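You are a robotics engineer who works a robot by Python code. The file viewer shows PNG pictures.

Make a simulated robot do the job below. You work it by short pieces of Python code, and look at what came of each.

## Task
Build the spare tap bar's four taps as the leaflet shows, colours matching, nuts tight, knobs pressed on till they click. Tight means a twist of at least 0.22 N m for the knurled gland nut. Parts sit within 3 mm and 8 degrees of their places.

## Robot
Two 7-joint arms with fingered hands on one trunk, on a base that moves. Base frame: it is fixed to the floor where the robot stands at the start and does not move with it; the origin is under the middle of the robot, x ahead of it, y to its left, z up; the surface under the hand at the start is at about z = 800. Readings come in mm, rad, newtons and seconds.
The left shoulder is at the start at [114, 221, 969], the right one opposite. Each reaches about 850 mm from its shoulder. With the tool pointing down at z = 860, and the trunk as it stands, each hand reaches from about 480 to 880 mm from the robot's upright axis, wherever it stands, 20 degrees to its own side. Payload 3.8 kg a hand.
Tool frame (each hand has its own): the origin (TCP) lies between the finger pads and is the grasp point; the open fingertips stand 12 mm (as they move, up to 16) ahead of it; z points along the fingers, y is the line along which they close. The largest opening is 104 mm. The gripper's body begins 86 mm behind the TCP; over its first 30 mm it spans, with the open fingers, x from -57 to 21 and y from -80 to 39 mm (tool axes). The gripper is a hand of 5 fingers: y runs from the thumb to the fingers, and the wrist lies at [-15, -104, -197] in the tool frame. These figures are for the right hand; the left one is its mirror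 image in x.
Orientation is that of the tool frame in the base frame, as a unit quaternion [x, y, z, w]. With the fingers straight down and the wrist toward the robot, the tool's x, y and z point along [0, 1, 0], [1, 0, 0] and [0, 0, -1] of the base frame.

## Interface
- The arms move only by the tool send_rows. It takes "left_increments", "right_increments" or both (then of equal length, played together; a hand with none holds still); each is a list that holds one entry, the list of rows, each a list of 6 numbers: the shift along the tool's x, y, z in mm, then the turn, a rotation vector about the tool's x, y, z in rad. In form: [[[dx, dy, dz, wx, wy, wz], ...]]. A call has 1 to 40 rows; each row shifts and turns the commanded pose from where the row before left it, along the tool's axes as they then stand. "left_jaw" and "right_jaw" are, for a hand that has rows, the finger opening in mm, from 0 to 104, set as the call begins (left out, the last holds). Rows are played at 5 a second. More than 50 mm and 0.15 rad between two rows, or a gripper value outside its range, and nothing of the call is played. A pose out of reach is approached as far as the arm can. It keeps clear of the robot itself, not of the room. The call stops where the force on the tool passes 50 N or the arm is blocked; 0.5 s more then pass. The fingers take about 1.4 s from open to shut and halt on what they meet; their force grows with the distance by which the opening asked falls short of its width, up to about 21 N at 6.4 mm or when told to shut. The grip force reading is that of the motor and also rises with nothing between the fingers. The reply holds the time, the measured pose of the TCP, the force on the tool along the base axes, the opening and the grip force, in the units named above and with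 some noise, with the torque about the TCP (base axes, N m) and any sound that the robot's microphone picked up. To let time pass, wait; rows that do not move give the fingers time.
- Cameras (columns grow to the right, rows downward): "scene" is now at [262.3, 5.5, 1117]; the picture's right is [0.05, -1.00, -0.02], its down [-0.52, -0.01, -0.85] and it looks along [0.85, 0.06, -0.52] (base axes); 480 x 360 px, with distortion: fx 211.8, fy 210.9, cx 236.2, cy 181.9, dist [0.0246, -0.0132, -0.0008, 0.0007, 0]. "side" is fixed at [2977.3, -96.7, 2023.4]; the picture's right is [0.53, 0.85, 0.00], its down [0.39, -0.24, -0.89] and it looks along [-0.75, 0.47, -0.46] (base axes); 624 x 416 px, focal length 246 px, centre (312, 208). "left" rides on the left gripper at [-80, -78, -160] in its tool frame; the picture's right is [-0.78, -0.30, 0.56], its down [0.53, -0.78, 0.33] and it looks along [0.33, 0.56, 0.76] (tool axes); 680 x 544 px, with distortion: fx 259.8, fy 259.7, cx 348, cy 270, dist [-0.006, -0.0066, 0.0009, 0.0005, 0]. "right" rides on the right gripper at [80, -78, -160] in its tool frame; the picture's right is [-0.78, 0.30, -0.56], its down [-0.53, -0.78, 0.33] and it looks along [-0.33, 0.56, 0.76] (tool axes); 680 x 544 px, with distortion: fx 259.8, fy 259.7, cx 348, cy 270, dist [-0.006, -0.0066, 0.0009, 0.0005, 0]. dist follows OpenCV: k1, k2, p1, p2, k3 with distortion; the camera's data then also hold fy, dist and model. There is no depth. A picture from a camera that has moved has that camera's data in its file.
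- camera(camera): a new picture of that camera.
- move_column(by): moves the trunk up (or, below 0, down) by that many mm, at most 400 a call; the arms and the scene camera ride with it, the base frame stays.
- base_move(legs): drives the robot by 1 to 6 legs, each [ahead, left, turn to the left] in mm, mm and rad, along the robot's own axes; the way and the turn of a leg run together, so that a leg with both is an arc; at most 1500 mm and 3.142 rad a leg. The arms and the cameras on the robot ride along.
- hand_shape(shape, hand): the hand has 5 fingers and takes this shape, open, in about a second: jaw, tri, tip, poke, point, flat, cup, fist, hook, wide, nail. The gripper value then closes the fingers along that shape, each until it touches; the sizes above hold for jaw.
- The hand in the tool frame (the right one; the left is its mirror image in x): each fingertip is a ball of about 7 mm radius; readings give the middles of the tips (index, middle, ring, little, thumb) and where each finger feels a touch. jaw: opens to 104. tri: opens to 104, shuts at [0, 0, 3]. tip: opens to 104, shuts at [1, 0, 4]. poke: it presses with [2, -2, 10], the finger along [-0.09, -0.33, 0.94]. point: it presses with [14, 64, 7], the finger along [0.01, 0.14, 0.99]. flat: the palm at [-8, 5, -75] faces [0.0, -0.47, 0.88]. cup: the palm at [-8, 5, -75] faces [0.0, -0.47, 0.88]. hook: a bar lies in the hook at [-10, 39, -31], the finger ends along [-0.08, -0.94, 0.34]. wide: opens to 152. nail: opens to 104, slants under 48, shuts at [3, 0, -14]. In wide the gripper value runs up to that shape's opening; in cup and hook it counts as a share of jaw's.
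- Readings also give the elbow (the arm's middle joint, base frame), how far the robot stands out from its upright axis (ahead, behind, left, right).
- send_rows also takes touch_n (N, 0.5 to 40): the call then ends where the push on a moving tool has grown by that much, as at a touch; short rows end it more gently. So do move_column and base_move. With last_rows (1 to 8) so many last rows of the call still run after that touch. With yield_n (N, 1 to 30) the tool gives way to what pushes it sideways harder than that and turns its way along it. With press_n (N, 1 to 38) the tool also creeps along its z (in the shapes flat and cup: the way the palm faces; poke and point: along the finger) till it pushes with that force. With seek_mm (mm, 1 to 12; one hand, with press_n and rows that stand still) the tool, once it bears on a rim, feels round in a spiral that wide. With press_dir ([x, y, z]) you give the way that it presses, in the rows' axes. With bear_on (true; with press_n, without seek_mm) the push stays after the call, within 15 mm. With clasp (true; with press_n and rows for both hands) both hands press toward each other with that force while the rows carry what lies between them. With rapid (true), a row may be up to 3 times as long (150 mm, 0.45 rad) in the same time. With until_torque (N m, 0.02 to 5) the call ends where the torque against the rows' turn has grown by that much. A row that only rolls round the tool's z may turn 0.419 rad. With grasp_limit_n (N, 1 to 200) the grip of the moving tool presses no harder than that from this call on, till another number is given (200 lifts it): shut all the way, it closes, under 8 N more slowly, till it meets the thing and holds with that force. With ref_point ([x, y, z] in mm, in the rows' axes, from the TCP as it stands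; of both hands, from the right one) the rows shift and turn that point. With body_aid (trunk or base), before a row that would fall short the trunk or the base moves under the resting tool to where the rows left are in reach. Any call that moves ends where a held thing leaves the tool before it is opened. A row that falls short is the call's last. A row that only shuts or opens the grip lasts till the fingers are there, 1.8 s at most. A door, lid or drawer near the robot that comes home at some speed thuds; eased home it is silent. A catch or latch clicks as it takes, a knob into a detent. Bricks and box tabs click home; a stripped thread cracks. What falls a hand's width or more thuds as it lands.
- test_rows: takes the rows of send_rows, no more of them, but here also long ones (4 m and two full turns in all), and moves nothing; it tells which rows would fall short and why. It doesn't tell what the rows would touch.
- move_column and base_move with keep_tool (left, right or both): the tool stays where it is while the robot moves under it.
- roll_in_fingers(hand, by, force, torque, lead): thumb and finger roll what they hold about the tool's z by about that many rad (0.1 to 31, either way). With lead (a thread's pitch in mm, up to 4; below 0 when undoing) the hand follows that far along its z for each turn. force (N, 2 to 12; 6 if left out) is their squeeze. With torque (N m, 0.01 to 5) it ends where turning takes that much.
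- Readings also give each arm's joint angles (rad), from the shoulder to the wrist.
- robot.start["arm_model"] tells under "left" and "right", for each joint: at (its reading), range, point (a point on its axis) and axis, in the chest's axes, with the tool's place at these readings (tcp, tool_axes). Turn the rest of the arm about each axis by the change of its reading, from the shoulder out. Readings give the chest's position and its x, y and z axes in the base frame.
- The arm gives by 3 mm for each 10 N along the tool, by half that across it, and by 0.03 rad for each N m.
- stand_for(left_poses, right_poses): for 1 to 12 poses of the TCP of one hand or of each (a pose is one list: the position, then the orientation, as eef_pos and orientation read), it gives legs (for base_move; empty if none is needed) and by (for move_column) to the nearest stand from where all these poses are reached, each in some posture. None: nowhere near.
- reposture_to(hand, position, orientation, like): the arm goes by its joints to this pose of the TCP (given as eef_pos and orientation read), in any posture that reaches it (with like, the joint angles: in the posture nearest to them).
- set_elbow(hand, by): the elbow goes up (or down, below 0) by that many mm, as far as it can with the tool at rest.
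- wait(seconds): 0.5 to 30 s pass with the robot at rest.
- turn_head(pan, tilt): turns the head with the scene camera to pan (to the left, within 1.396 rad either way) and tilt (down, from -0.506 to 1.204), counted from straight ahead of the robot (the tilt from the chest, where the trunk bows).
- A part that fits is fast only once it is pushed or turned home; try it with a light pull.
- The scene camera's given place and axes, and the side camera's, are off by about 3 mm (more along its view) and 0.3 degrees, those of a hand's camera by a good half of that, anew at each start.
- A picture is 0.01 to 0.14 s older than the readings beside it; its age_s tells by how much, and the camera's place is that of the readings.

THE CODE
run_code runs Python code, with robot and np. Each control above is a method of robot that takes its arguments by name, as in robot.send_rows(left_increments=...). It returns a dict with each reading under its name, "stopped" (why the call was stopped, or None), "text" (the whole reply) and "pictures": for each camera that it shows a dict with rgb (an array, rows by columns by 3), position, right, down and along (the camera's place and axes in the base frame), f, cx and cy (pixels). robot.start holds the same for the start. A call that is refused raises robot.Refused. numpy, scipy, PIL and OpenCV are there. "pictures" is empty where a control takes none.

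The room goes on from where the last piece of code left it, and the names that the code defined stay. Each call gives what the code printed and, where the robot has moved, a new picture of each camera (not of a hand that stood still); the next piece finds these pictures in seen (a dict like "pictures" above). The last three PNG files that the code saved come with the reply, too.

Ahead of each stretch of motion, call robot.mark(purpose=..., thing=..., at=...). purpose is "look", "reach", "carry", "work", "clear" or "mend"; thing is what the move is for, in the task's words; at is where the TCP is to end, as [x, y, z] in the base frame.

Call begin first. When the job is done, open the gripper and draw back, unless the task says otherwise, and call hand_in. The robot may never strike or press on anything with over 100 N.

Request:
begin()

```text
The code runs in /workdir/runs/start0.
time_s: 0.0
left_eef_pos: [482.8, 251.4, 1084.3]
left_orientation: [0.707, 0.707, 0.0, 0.0]
left_force: [0.1, 0.1, 0.7]
left_ft_torque: [-0.01, 0.02, 0.04]
left_grip_width: 103.9
left_grasp_force: 0.1
left_shape: jaw
left_fingertips: [[-6.6, 58.3, 3.1], [10.7, 60.0, 3.7], [28.1, 59.7, 0.1], [43.6, 57.2, -19.2], [0.2, -58.6, 1.9]]
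left_joint angles: [2.208, 1.012, -0.84, 1.892, 1.494, -2.011, 0.787]
left_elbow: [275.2, 459.8, 1030.6]
right_eef_pos: [523.0, -168.7, 1112.5]
right_orientation: [0.707, 0.707, -0.001, 0.0]
right_force: [-0.4, 0.4, -0.3]
right_ft_torque: [-0.01, -0.03, 0.0]
right_grip_width: 103.4
right_grasp_force: 0.0
right_shape: jaw
right_fingertips: [[5.8, 58.0, 3.4], [-10.4, 58.9, 3.6], [-28.3, 59.4, -0.3], [-43.0, 56.7, -18.4], [0.2, -58.4, 2.2]]
right_joint angles: [2.328, 0.714, -0.969, 1.681, -1.74, 2.009, -2.272]
right_elbow: [328.2, -394.1, 1075.4]
trunk travel left (down, up): [-75.0, 381.0]
robot x, y, heading: [-3.5, -0.0, -0.002]
stands out: [600.0, 316.0, 536.0, 473.0]
chest position: [77.1, 0.7, 983.7]
chest axes: [[0.9295, 0.0, -0.3689], [0.0, 1.0, 0.0], [0.3689, 0.0, 0.9295]]
head pan, tilt: [0.058, 0.171]
at 0 s; pictures: scene, right, left, side
```

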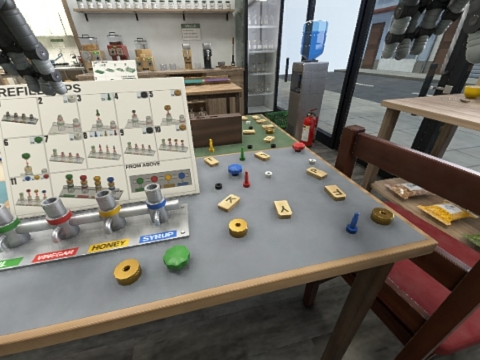

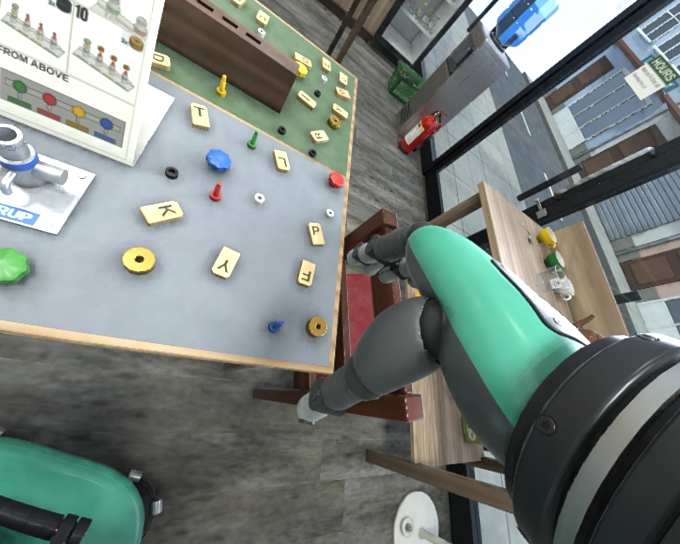

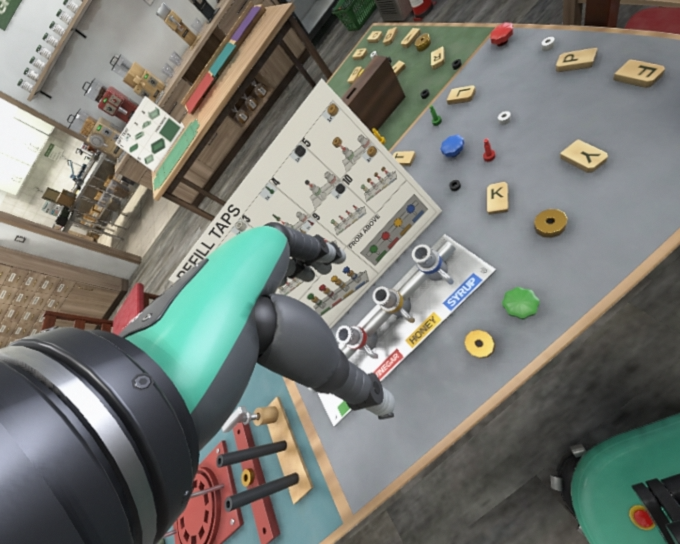

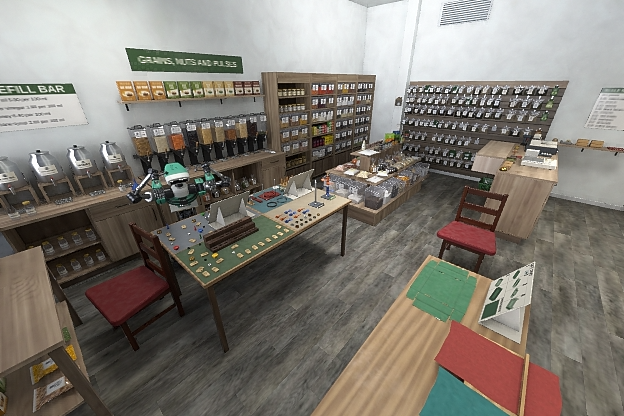

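```python
import cv2, numpy as np
from PIL import Image
print(robot.start.keys())
for k,v in robot.start['pictures'].items():
    print(k,{a:(b.shape if a=='rgb' else b) for a,b in v.items()})
def crop(p,x0,y0,x1,y1,s,name):
    im=p['rgb'][y0:y1,x0:x1]
    im=cv2.resize(im,None,fx=s,fy=s,interpolation=cv2.INTER_CUBIC)
    Image.fromarray(im).save(name)
P=robot.start['pictures']
crop(P['scene'],0,60,240,300,5,'a.png')
crop(P['right'],0,0,370,380,3,'b.png')
crop(P['left'],270,20,680,430,3,'c.png')
print(robot.start['arm_model'])
```

```text
dict_keys(['stopped', 'text', 'time_s', 'left_eef_pos', 'left_orientation', 'left_force', 'left_ft_torque', 'left_grip_width', 'left_grasp_force', 'left_shape', 'left_fingertips', 'left_joint angles', 'left_elbow', 'right_eef_pos', 'right_orientation', 'right_force', 'right_ft_torque', 'right_grip_width', 'right_grasp_force', 'right_shape', 'right_fingertips', 'right_joint angles', 'right_elbow', 'trunk travel left (down, up)', 'robot x, y, heading', 'stands out', 'chest position', 'chest axes', 'head pan, tilt', 'pictures', 'arm_model'])
scene {'position': array([ 262.3,    5.5, 1117. ]), 'right': array([ 0.0541, -0.9983, -0.0215]), 'down': array([-0.522 , -0.01  , -0.8529]), 'along': array([ 0.8512,  0.0574, -0.5217]), 'f': 211.8, 'cx': 236.2, 'cy': 181.9, 'fy': 210.9, 'dist': array([ 0.0246, -0.0132, -0.0008,  0.0007,  0.    ]), 'model': 'radial', 'age_s': 0.022, 'rgb': (360, 480, 3)}
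right {'position': array([ 446.1,  -88.7, 1272.7]), 'right': array([ 0.2965, -0.7757,  0.5571]), 'down': array([-0.7762, -0.5356, -0.3326]), 'along': array([ 0.5563, -0.3338, -0.761 ]), 'f': 259.8, 'cx': 348.0, 'cy': 270.0, 'fy': 259.7, 'dist': array([-0.006 , -0.0066,  0.0009,  0.0005,  0.    ]), 'model': 'radial', 'age_s': 0.037, 'rgb': (544, 680, 3)}
left {'position': array([ 404.6,  172.7, 1244.3]), 'right': array([-0.2954, -0.7771, -0.5558]), 'down': array([-0.7777,  0.5335, -0.3325]), 'along': array([ 0.5549,  0.334 , -0.7619]), 'f': 259.8, 'cx': 348.0, 'cy': 270.0, 'fy': 259.7, 'dist': array([-0.006 , -0.0066,  0.0009,  0.0005,  0.    ]), 'model': 'radial', 'age_s': 0.029, 'rgb': (544, 680, 3)}
side {'position': array([2977.3,  -96.7, 2023.4]), 'right': array([0.5299, 0.8481, 0.    ]), 'down': array([ 0.3871, -0.2419, -0.8897]), 'along': array([-0.7546,  0.4715, -0.4565]), 'f': 245.8, 'cx': 312.0, 'cy': 208.0, 'age_s': 0.029, 'rgb': (416, 624, 3)}
{'left': {'at': [2.20837, 1.01299, -0.83898, 1.89124, 1.49453, -2.0101, 0.78662], 'range': [[-1.15192, 2.96706], [-0.40143, 2.56563], [-2.56563, 2.56563], [0.03491, 2.51327], [-2.86234, 2.86234], [-2.00713, 2.00713], [-3.00197, 3.00197]], 'point': [[39.6, 152.0, 0.2], [39.6, 221.1, 0.2], [76.8, 295.4, 27.8], [167.0, 457.2, 119.2], [176.7, 410.0, 217.1], [170.0, 267.1, 388.1], [216.9, 267.1, 359.5]], 'axis': [[0.0, -1.0, 0.0], [-0.5955, 0.0, 0.8034], [-0.4253, -0.8484, -0.3153], [0.8985, -0.3538, -0.26], [0.0304, 0.641, -0.7669], [-0.3683, -0.7061, -0.6048], [-0.8539, -0.0003, 0.5204]], 'slides': [False, False, False, False, False, False, False], 'tcp': [339.8, 252.1, 243.3], 'tool_axes': [[-0.0002, 1.0, 0.0003], [0.9295, 0.0, 0.3688], [0.3688, 0.0003, -0.9295]]}, 'right': {'at': [2.32879, 0.71367, -0.96866, 1.68075, -1.73957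, 2.0094, -2.27259], 'range': [[-1.15192, 2.96706], [-0.40143, 2.56563], [-2.56563, 2.56563], [0.03491, 2.51327], [-2.86234, 2.86234], [-2.00713, 2.00713], [-3.00197, 3.00197]], 'point': [[39.6, -152.1, 0.1], [39.6, -221.1, 0.1], [87.7, -278.5, 45.7], [199.9, -393.9, 175.1], [209.9, -338.6, 268.5], [197.0, -184.4, 429.2], [243.9, -184.4, 400.6]], 'axis': [[0.0, -1.0, 0.0], [0.6877, 0.0, -0.726], [0.5488, -0.6546, 0.5198], [-0.8359, -0.4282, 0.3433], [-0.0581, 0.6911, 0.7205], [-0.3977, 0.6459, -0.6516], [0.8537, 0.0001, -0.5208]], 'slides': [False, False, False, False, False, False, False], 'tcp': [366.7, -169.4, 284.3], 'tool_axes': [[0.0001, 1.0, 0.0004], [0.9297, -0.0002, 0.3683], [0.3683, 0.0004, -0.9297]]}}
at 0 s; pictures: a.png, b.png, c.png
```

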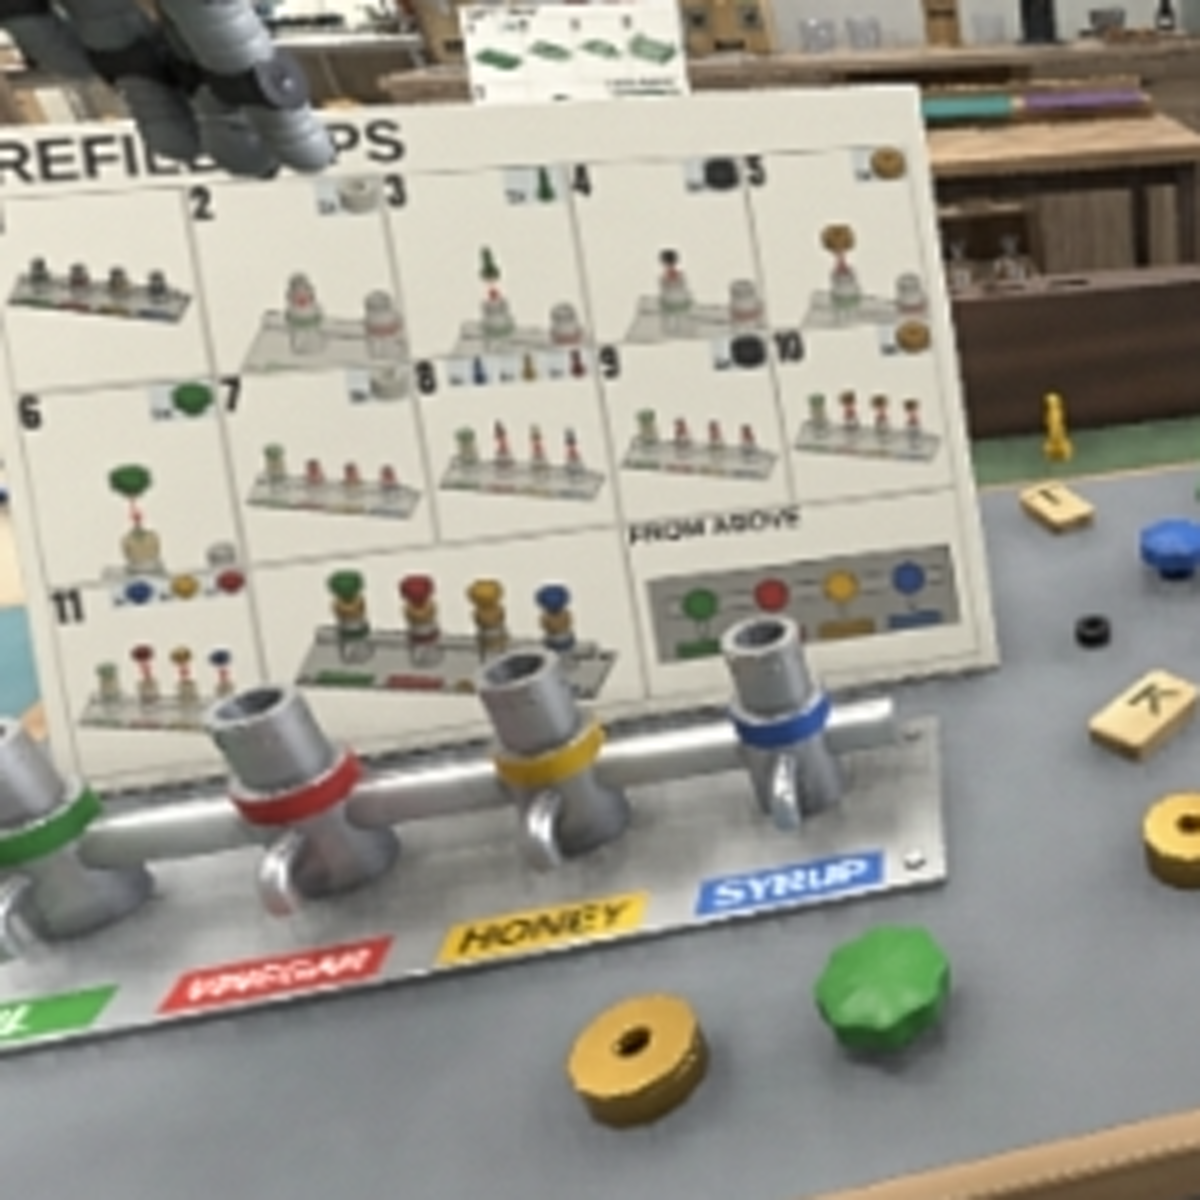

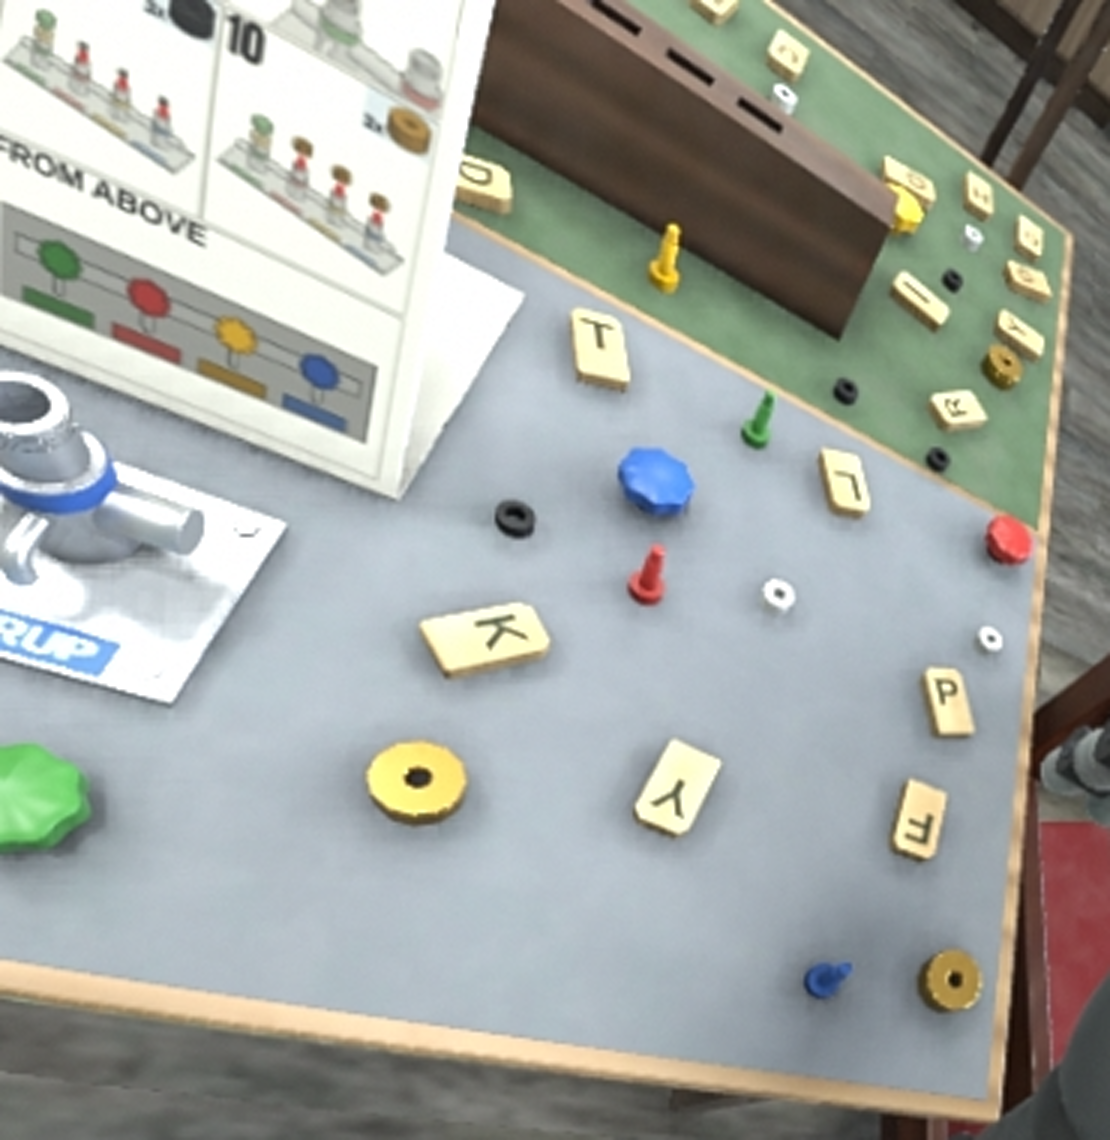

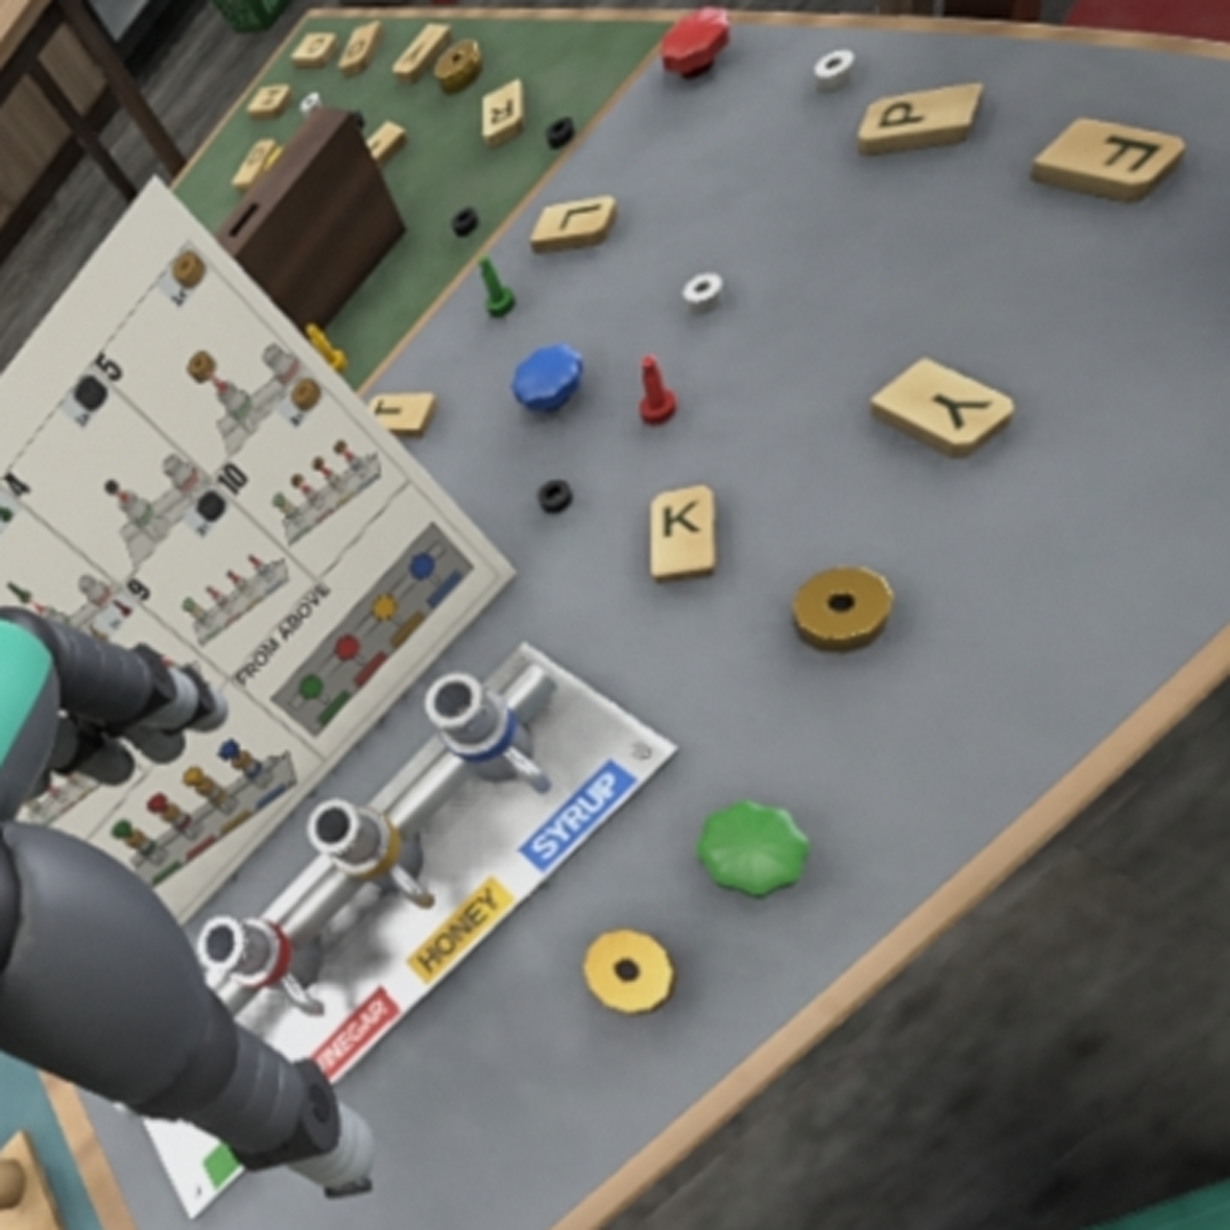

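```python
def avg(cam,n=6):
    ims=[];p=None
    for i in range(n):
        r=robot.camera(camera=cam); p=r['pictures'][cam]; ims.append(p['rgb'].astype(np.float32))
    p=dict(p); p['rgb']=np.clip(np.mean(ims,0)+0.5,0,255).astype(np.uint8); p['rgbf']=np.mean(ims,0)
    return p
S0=avg('scene',8);R0=avg('right',8);L0=avg('left',8);D0=avg('side',8)
def crop(p,x0,y0,x1,y1,s,name):
    im=p['rgb'][y0:y1,x0:x1]
    im=cv2.resize(im,None,fx=s,fy=s,interpolation=cv2.INTER_LANCZOS4)
    Image.fromarray(im).save(name)
crop(S0,0,80,200,210,7,'a.png')
crop(S0,180,100,440,260,5,'b.png')
crop(D0,90,140,370,320,5,'c.png')
```

```text
at 0 s; pictures: a.png, b.png, c.png
```

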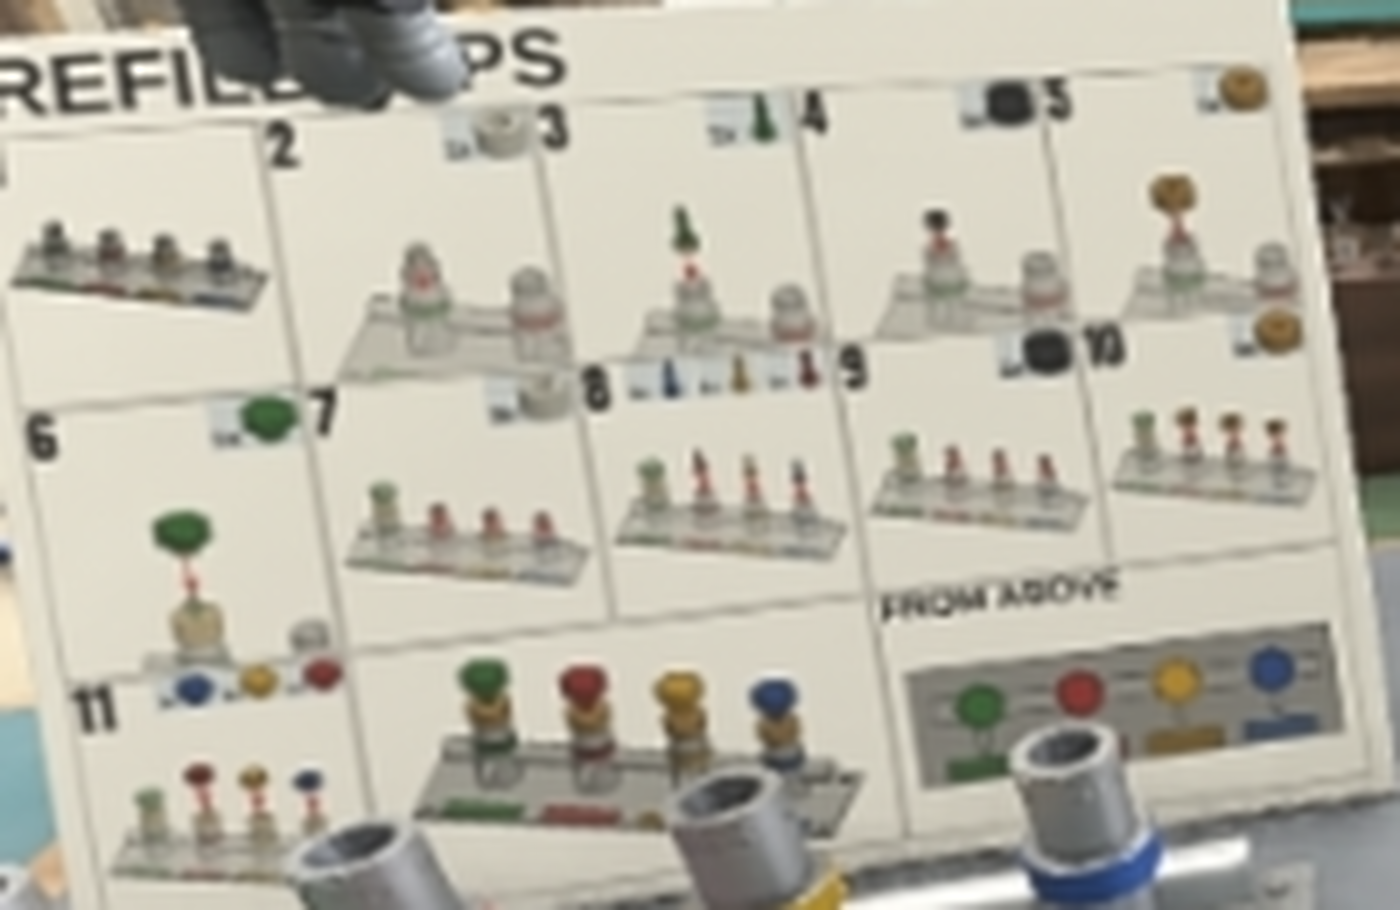

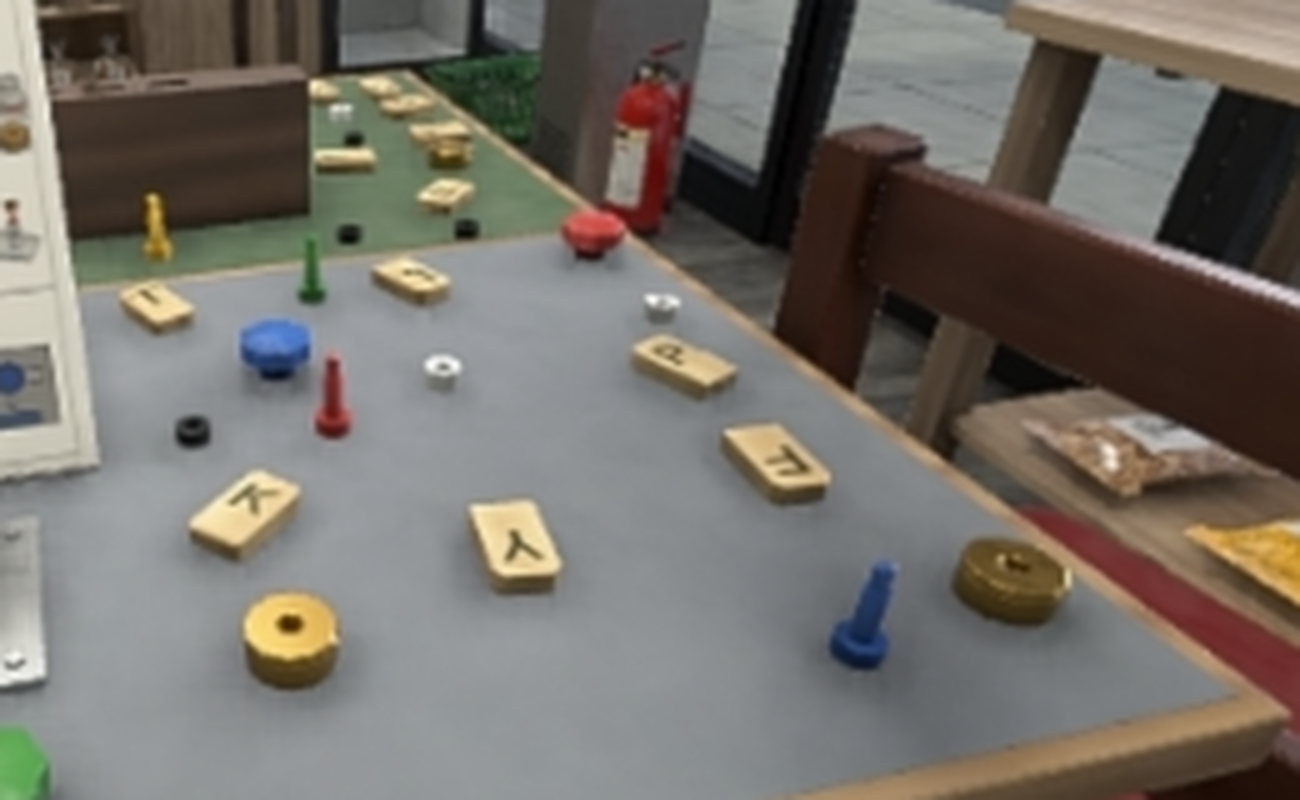

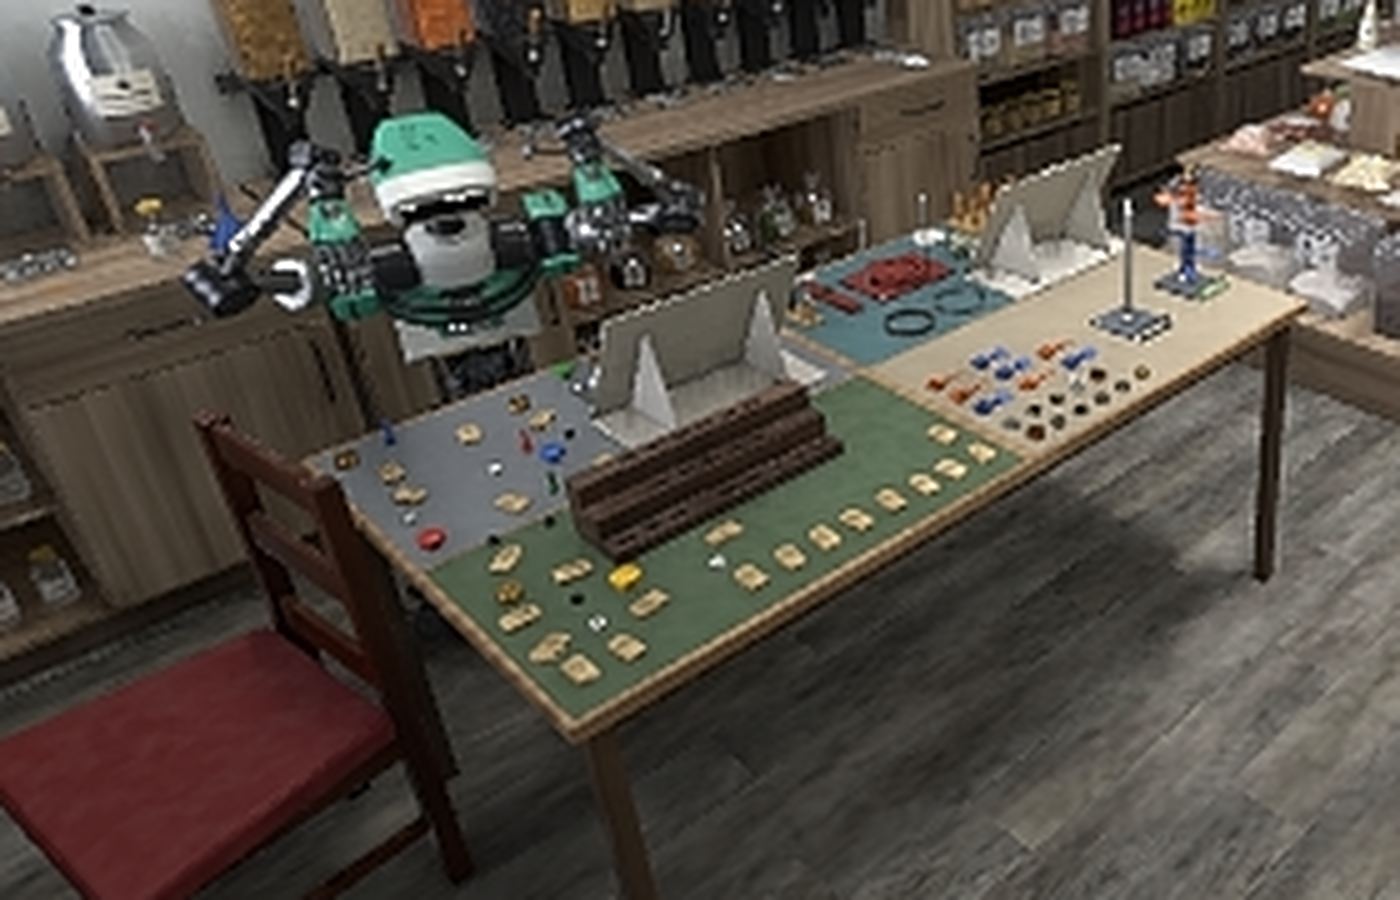

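```python
from scipy.spatial.transform import Rotation as Rot
from scipy.optimize import least_squares
def Kd(p):
    K=np.array([[p['f'],0,p['cx']],[0,p.get('fy',p['f']),p['cy']],[0,0,1.]])
    d=np.array(p.get('dist',np.zeros(5)),float)
    return K,d
def Rc(p):
    M=np.stack([p['right'],p['down'],p['along']],1)
    u,s,vt=np.linalg.svd(M); return u@vt
def ray(p,uv):
    K,d=Kd(p)
    n=cv2.undistortPoints(np.array(uv,float).reshape(-1,1,2),K,d).reshape(-1,2)
    v=np.c_[n,np.ones(len(n))]@Rc(p).T
    v/=np.linalg.norm(v,axis=1,keepdims=True)
    return v[0] if np.ndim(uv)==1 else v
def proj(p,X):
    K,d=Kd(p)
    Xc=(np.array(X,float).reshape(-1,3)-p['position'])@Rc(p)
    uv,_=cv2.projectPoints(Xc,np.zeros(3),np.zeros(3),K,d)
    uv=uv.reshape(-1,2)
    return uv[0] if np.ndim(X)==1 else uv
def onz(p,uv,z):
    v=ray(p,uv); o=np.array(p['position'])
    t=(z-o[2])/v[...,2]
    return o+v*np.asarray(t)[...,None]
def tri(obs):
    A=np.zeros((3,3));b=np.zeros(3)
    for p,uv in obs:
        v=ray(p,uv);M=np.eye(3)-np.outer(v,v);A+=M;b+=M@p['position']
    X=np.linalg.solve(A,b)
    return X,[np.round(proj(p,X)-np.array(uv),1) for p,uv in obs]
def gcrop(p,x0,y0,x1,y1,s,name=None,step=10,marks=None):
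    x0=max(0,int(x0));y0=max(0,int(y0));x1=int(x1);y1=int(y1)
    im=cv2.resize(p['rgb'][y0:y1,x0:x1],None,fx=s,fy=s,interpolation=cv2.INTER_CUBIC).copy()
    H,W=im.shape[:2]
    for x in range((x0//step+1)*step,x1,step):
        X=int((x-x0+0.5)*s); cv2.line(im,(X,0),(X,8),(255,0,0),1); cv2.putText(im,str(x),(X-12,20),0,0.4,(255,0,0),1)
    for y in range((y0//step+1)*step,y1,step):
        Y=int((y-y0+0.5)*s); cv2.line(im,(0,Y),(8,Y),(255,0,0),1); cv2.putText(im,str(y),(10,Y+4),0,0.4,(255,0,0),1)
    if marks is not None:
        for m in np.array(marks).reshape(-1,2):
            cv2.circle(im,(int(round((m[0]-x0+.5)*s)),int(round((m[1]-y0+.5)*s))),1,(255,0,255),-1)
    if name: Image.fromarray(im).save(name)
    return im
def f3(x,y,x0,y0,s): return np.array([x/s+x0-0.5,y/s+y0-0.5])
r=lambda x,y:f3(x,y,0,0,3)
l=lambda x,y:f3(x,y,270,20,3)
s=lambda x,y:f3(x,y,180,100,5)
s2=lambda x,y:f3(x,y,0,60,5)
pts={
'nutB':[(R0,r(417,777)),(L0,l(841,602)),(S0,s(291,623))],
'nutA':[(L0,l(626,970)),(S0,s2(631,1041))],
'nutC':[(R0,r(955,979)),(S0,s(1016,563))],
'nutD':[(R0,r(1005,362)),(L0,l(456,63)),(S0,s(450,148))],
'seatA':[(R0,r(779,593)),(L0,l(702,287)),(S0,s(443,367))],
'seatB':[(R0,r(991,638)),(L0,l(833,66)),(S0,s(661,302))],
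'seatC':[(R0,r(974,235)),(L0,l(310,102)),(S0,s(341,108))],
'seatD':[(R0,r(785,93)),(D0,f3(717,561,90,140,5))],
'packA':[(R0,r(515,515)),(L0,l(554,493)),(S0,s(193,425))],
'packB':[(R0,r(846,387)),(L0,l(463,219)),(S0,s(349,230))],
'packC':[(R0,r(938,457)),(L0,l(559,130)),(S0,s(466,225))],
'packD':[(R0,r(953,277)),(S0,s(354,135))],
'stemR_top':[(R0,r(657,550)),(L0,l(648,359)),(S0,s(332,356))],
'stemG_top':[(R0,r(769,396)),(L0,l(485,261)),(S0,s(310,237))],
'stemY_top':[(R0,r(673,227)),(L0,l(311,328)),(S0,s(153,196))],
'stemB_top':[(R0,r(846,968)),(S0,s(886,567))],
'knobB':[(R0,r(657,477)),(L0,l(546,374)),(S0,s(275,338))],
'knobR':[(R0,r(1011,538)),(L0,l(693,40)),(S0,s(594,222))],
'knobG':[(R0,r(28,793)),(L0,l(752,846)),(S0,s2(882,978))],
'knobY':[(R0,r(904,207)),(D0,f3(625,573,90,140,5))],
'tapB':[(R0,r(20,402)),(L0,l(453,698)),(S0,s2(760,634))],
'tapY':[(L0,l(333,824)),(S0,s2(518,669))],
'tapR':[(L0,l(221,943)),(S0,s2(247,707))],
'platecorner':[(R0,r(171,701)),(L0,l(676,746)),(S0,s2(944,880))],
'leafcorner':[(R0,r(399,497)),(L0,l(514,572)),(S0,s2(998,664))],
'leaftop':[(L0,l(157,178)),(S0,s2(918,87))],
'tablecorner':[(R0,r(1000,1112)),(S0,s(1288,712))],
'farcorner':[(R0,r(1072,233)),(L0,l(305,10)),(S0,s(410,71))],
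'rackcorner':[(R0,r(840,337)),(L0,l(405,229)),(S0,s(309,213))],
'racktop':[(R0,r(888,226)),(S0,s(307,80))],
}
X0={}
for k,o in pts.items():
    X,e=tri(o);X0[k]=X;print(k,np.round(X,1),e)
```

```text
nutB [579.9  30.1 822.3] [array([ 2.4, -0.4]), array([ 2.4, -0.1]), array([-2. ,  0.1])]
nutA [476.7 207.3 815.9] [array([ 0.2, -0.9]), array([-0.8,  0.5])]
nutC [ 621.1 -268.5  827.8] [array([0.6, 0.9]), array([-1.2, -0.3])]
nutD [1196.6  -79.   821.3] [array([1.1, 0.5]), array([ 1.2, -1.1]), array([-1.5,  0.3])]
seatA [806.6 -47.  815.3] [array([1.5, 0.2]), array([ 1.6, -0.2]), array([-1.6,  0. ])]
seatB [ 895.  -192.3  814.3] [array([1. , 0.3]), array([ 1.6, -1. ]), array([-1.6,  0.3])]
seatC [1341.2   18.8  818.3] [array([1.2, 0.3]), array([ 1.1, -0.4]), array([-1.3,  0.1])]
seatD [1290.5  214.3  815. ] [array([1.3, 2. ]), array([ 0.5, -0.4])]
packA [741.9  91.5 814.3] [array([2. , 0.2]), array([ 1.5, -0.2]), array([-1.7, -0. ])]
packB [1022.2    9.1  814.5] [array([1.4, 0.5]), array([ 1.2, -0.4]), array([-1.5,  0. ])]
packC [1028.6  -79.4  815. ] [array([1.2, 0.2]), array([ 1.4, -0.7]), array([-1.5,  0.2])]
packD [1231.3    3.2  826.3] [array([0.7, 1.6]), array([-0.8, -0.4])]
stemR_top [752.5  16.3 851.4] [array([ 1.7, -0.1]), array([ 1.7, -0.1]), array([-1.5,  0. ])]
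stemG_top [915.9  33.7 851.3] [array([1.3, 0.1]), array([ 1.3, -0.5]), array([-1.4,  0.2])]
stemY_top [987.3 150.  854.3] [array([1.6, 0.5]), array([ 1.2, -0.5]), array([-1.5,  0. ])]
stemB_top [ 585.  -195.3  854. ] [array([0.7, 1.1]), array([-1.3, -0.4])]
knobB [815.6  51.1 828.8] [array([1.4, 0.3]), array([ 1.3, -0.5]), array([-1.5,  0.1])]
knobR [ 988.4 -164.1  830.4] [array([ 0.9, -0.1]), array([ 2.1, -2.4]), array([-1.9,  0.9])]
knobG [499.5 129.3 822.5] [array([ 0.9, -0.5]), array([ 0.9, -0.2]), array([-0.9,  0.3])]
knobY [1264.9   77.4  827.5] [array([0.5, 0.7]), array([ 0.2, -0.1])]
tapB [611.  202.9 891.2] [array([3. , 0.2]), array([1.2, 0.1]), array([-1.8, -0.2])]
tapY [591.4 291.1 885. ] [array([ 0.2, -0.9]), array([-0.8,  0.4])]
tapR [564.5 378.8 885.1] [array([ 0.2, -0.6]), array([-0.6,  0.2])]
platecorner [561.8 127.3 807.5] [array([ 3.3, -0.2]), array([1.5, 1.1]), array([-1.6, -0.5])]
leafcorner [713.9 137.8 807.3] [array([2.1, 0.3]), array([ 1.2, -0. ]), array([-1.6, -0.1])]
leaftop [ 865.5  178.2 1063.6] [array([ 0.1, -1.4]), array([-0.5,  0.5])]
tablecorner [ 566.1 -343.6  803.7] [array([0.9, 1.6]), array([-2.5, -0.6])]
farcorner [1540.4  -55.8  805.6] [array([1.7, 0.4]), array([ 1.7, -0.6]), array([-1.9,  0.1])]
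rackcorner [1076.6   40.7  807.4] [array([1.1, 0.5]), array([ 0.9, -0.4]), array([-1.2,  0. ])]
racktop [1058.6   38.6  919.3] [array([0.8, 1.7]), array([-0.8, -0.4])]
at 0 s; pictures: none, as the robot has not moved
```

```python
O=np.array([566,-343.6]); U=(np.array([1540.4,-55.8])-O); print(np.linalg.norm(U)); U/=np.linalg.norm(U); V=np.array([-U[1],U[0]]); TH=np.arctan2(U[1],U[0]); print(np.degrees(TH))
uv_=lambda X:np.array([(np.array(X[:2])-O)@U,(np.array(X[:2])-O)@V])
xy_=lambda u,v:O+u*U+v*V
RD=np.array([[0,1,0],[1,0,0],[0,0,-1.]]).T
def Rtool(yaw,tilt=0,roll=0):
    # yaw about base z; tilt>0: fingers lean forward (along tool y)
    return Rot.from_euler('z',yaw).as_matrix()@Rot.from_euler('y',-tilt).as_matrix()@Rot.from_euler('x',roll).as_matrix()@RD
def quat(R): return Rot.from_matrix(R).as_quat().tolist()
for k in ['stemY_top','packB','nutD','packD','knobY','seatC','seatD']:
    X=X0[k].copy();X[2]=815
    for tilt in (0,0.6):
        r_=robot.stand_for(right_poses=[list(X)+quat(Rtool(TH,tilt))])
        print(k,np.round(uv_(X)),tilt,r_['text'])
gcrop(D0,0,130,320,416,4,'a.png',20);
```

```text
1016.013877857975
16.45509830195766
stemY_top [544. 354.] 0 legs: [[225.0, 75.0, 0.0], [0.0, 0.0, 0.524]]
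by: 0.0
stemY_top [544. 354.] 0.6 legs: [[225.0, 0.0, 0.0], [0.0, 0.0, 0.262]]
by: 0.0
packB [537. 209.] 0 legs: [[225.0, 75.0, 0.0], [0.0, 0.0, 0.524]]
by: 0.0
packB [537. 209.] 0.6 legs: [[225.0, 75.0, 0.0]]
by: 0.0
nutD [680.  75.] 0 legs: None
by: None
nutD [680.  75.] 0.6 legs: [[300.0, -75.0, 0.0], [0.0, 0.0, 0.262]]
by: 0.0
packD [736. 144.] 0 legs: None
by: None
packD [736. 144.] 0.6 legs: [[225.0, -75.0, 0.0], [0.0, 0.0, 1.047]]
by: 0.0
knobY [790. 206.] 0 legs: None
by: None
knobY [790. 206.] 0.6 legs: [[300.0, -75.0, 0.0], [0.0, 0.0, 1.571]]
by: 100.0
seatC [846. 128.] 0 legs: None
by: None
seatC [846. 128.] 0.6 legs: None
by: None
seatD [853. 330.] 0 legs: None
by: None
seatD [853. 330.] 0.6 legs: None
by: None
at 0 s; pictures: scene, side, a.png
```

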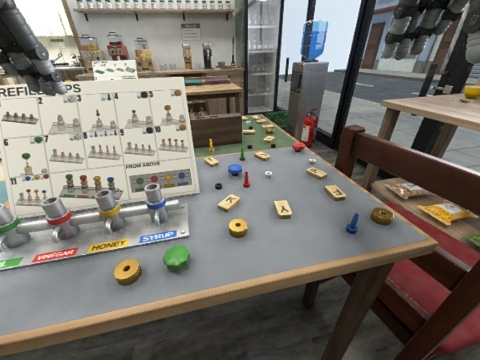

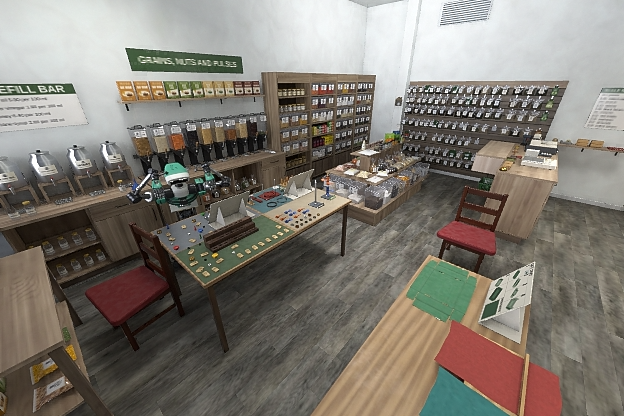

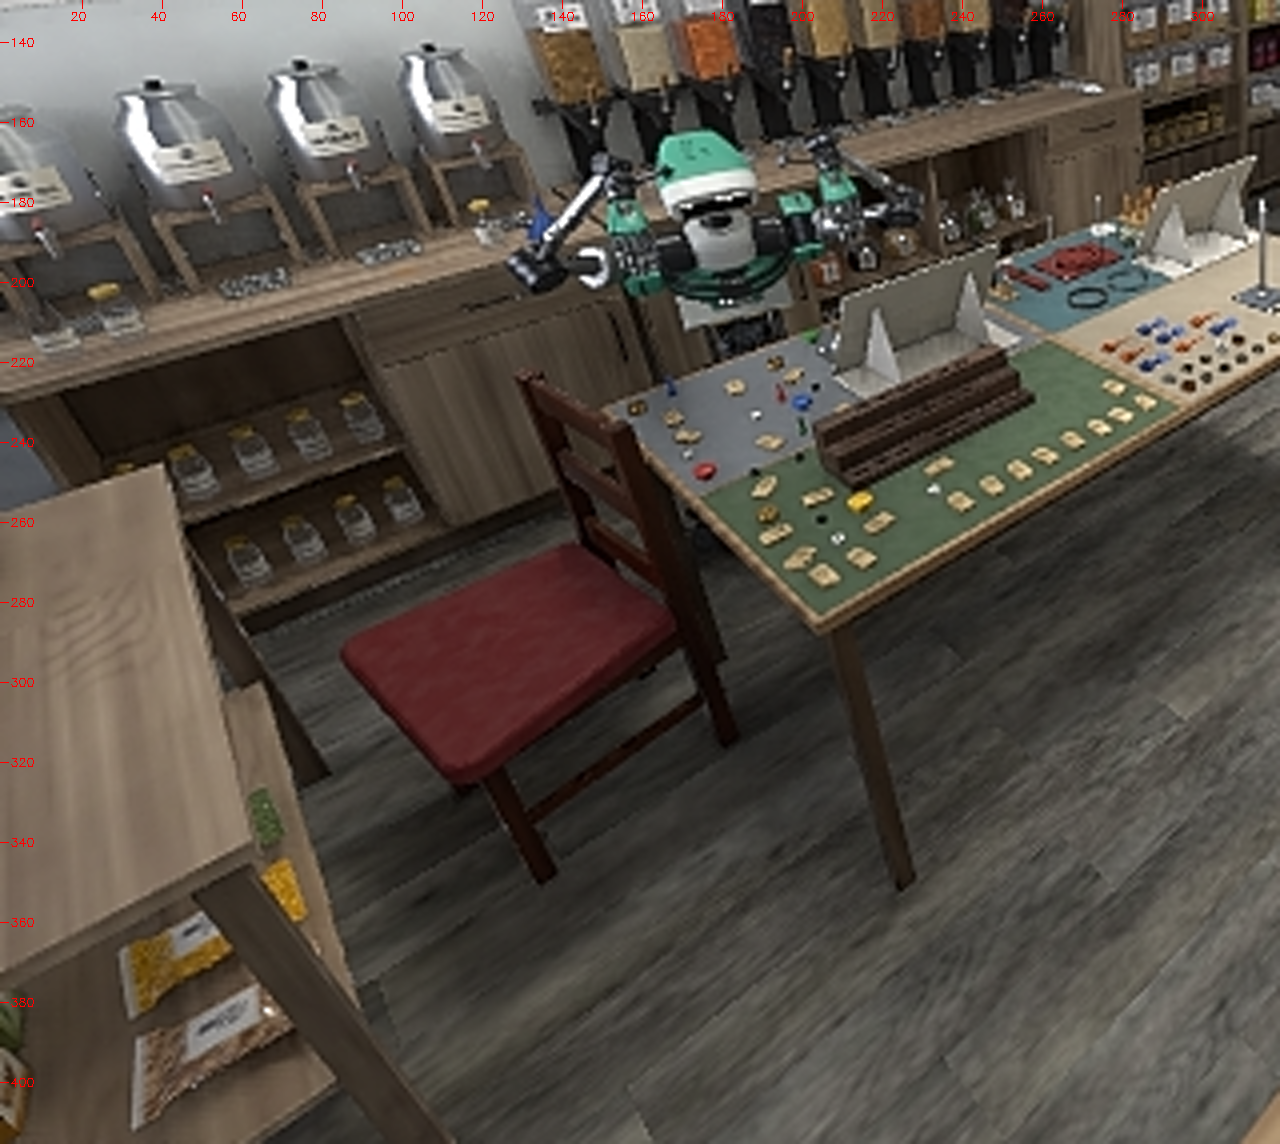

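```python
d=lambda x,y:f3(x,y,0,130,4)
for n,px,z in [('chair leg far-back',d(729,742),0),('chair leg far-front',d(546,880),0),('chair leg near-front',d(462,797),0),('chair near back',d(720,662),0),('table leg',d(904,888),0),('sidetable leg near',d(322,775),0),
  ('seat c1',d(342,655),480),('seat c2',d(455,782),480),('counter base1',d(245,632),0),('counter base2',d(560,500),0),('table farcorner',d(822,628),805),('table nearcorner',d(603,410),805),('sidetab top1',d(163,466),900),('sidetab top2',d(250,845),900)]:
    X=onz(D0,px,z);print(n,np.round(X),np.round(uv_(X)))
for n,px,z in [('table far left',(351.5,200),805),('leg far left',(343,256),0),('island corner',(376,226),0),('island2',(420,190),0),('other table corner',(430,256),805),('other table 2',(312,415),805),('chair2',(440,260),0),('shelf',(285,190),0)]:
    X=onz(D0,px,z);print(n,np.round(X),np.round(uv_(X)))
def ortho(p,z,u0,u1,v0,v1,res):
    us=np.arange(u1,u0,-res);vs=np.arange(v1,v0,-res)
    uu,vv=np.meshgrid(us,vs,indexing='ij')
    X=np.concatenate([O+uu[...,None]*U+vv[...,None]*V,np.full(uu.shape+(1,),z)],-1).reshape(-1,3)
    Xc=(X-p['position'])@Rc(p)
    K,dd=Kd(p)
    x=Xc[:,0]/Xc[:,2];y=Xc[:,1]/Xc[:,2];r2=x*x+y*y;k=1+dd[0]*r2+dd[1]*r2*r2
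    xd=x*k+2*dd[2]*x*y+dd[3]*(r2+2*x*x);yd=y*k+dd[2]*(r2+2*y*y)+2*dd[3]*x*y
    mx=(xd*K[0,0]+K[0,2]);my=(yd*K[1,1]+K[1,2]);bad=(Xc[:,2]<=0)|(r2>4);mx[bad]=-10;my[bad]=-10
    return cv2.remap(p['rgb'],mx.reshape(uu.shape).astype(np.float32),my.reshape(uu.shape).astype(np.float32),cv2.INTER_CUBIC)
def plan(z,name):
    im=ortho(D0,z,-2000,3000,-2000,4500,5).copy()
    for u in range(-2000,3000,500):
        y=int((3000-u)/5);cv2.line(im,(0,y),(im.shape[1],y),(255,255,0),1);cv2.putText(im,str(u),(0,y-2),0,0.5,(255,0,0),1)
    for v in range(-2000,4500,500):
        x=int((4500-v)/5);cv2.line(im,(x,0),(x,im.shape[0]),(255,255,0),1);cv2.putText(im,str(v),(x+2,12),0,0.5,(255,0,0),1)
    Image.fromarray(im).save(name)
plan(0,'a.png');plan(805,'b.png')
gcrop(D0,230,100,520,300,4,'c.png',20);
```

```text
chair leg far-back [ 899. -296.    0.] [332. -49.]
chair leg far-front [1074. -671.    0.] [ 394. -458.]
chair leg near-front [ 738. -837.    0.] [  25. -522.]
chair near back [ 608. -284.    0.] [57. 45.]
table leg [1495.  -31.    0.] [979.  37.]
sidetable leg near [  492. -1121.     0.] [-292. -725.]
seat c1 [ 739. -895.  480.] [   9. -578.]
seat c2 [1226. -674.  480.] [ 539. -504.]
counter base1 [ -206. -1384.     0.] [-1036.  -779.]
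counter base2 [-434. -646.    0.] [-1044.    -6.]
table farcorner [1560.  -56.  805.] [1035.   -5.]
table nearcorner [ 588. -344.  805.] [21. -7.]
sidetab top1 [  556. -1049.   900.] [-210. -674.]
sidetab top2 [1677. -722.  900.] [ 958. -678.]
table far left [1034. 1658.  805.] [1015. 1787.]
leg far left [1012. 1609.    0.] [ 981. 1746.]
island corner [ 696. 2520.    0.] [ 935. 2710.]
island2 [ 133. 4359.    0.] [ 917. 4633.]
other table corner [2156. 1511.  805.] [2051. 1328.]
other table 2 [2544.  174.  805.] [2044.  -64.]
chair2 [1732. 2608.    0.] [1955. 2501.]
shelf [-1372.  1951.     0.] [-1208.  2750.]
at 0 s; pictures: a.png, b.png, c.png
```

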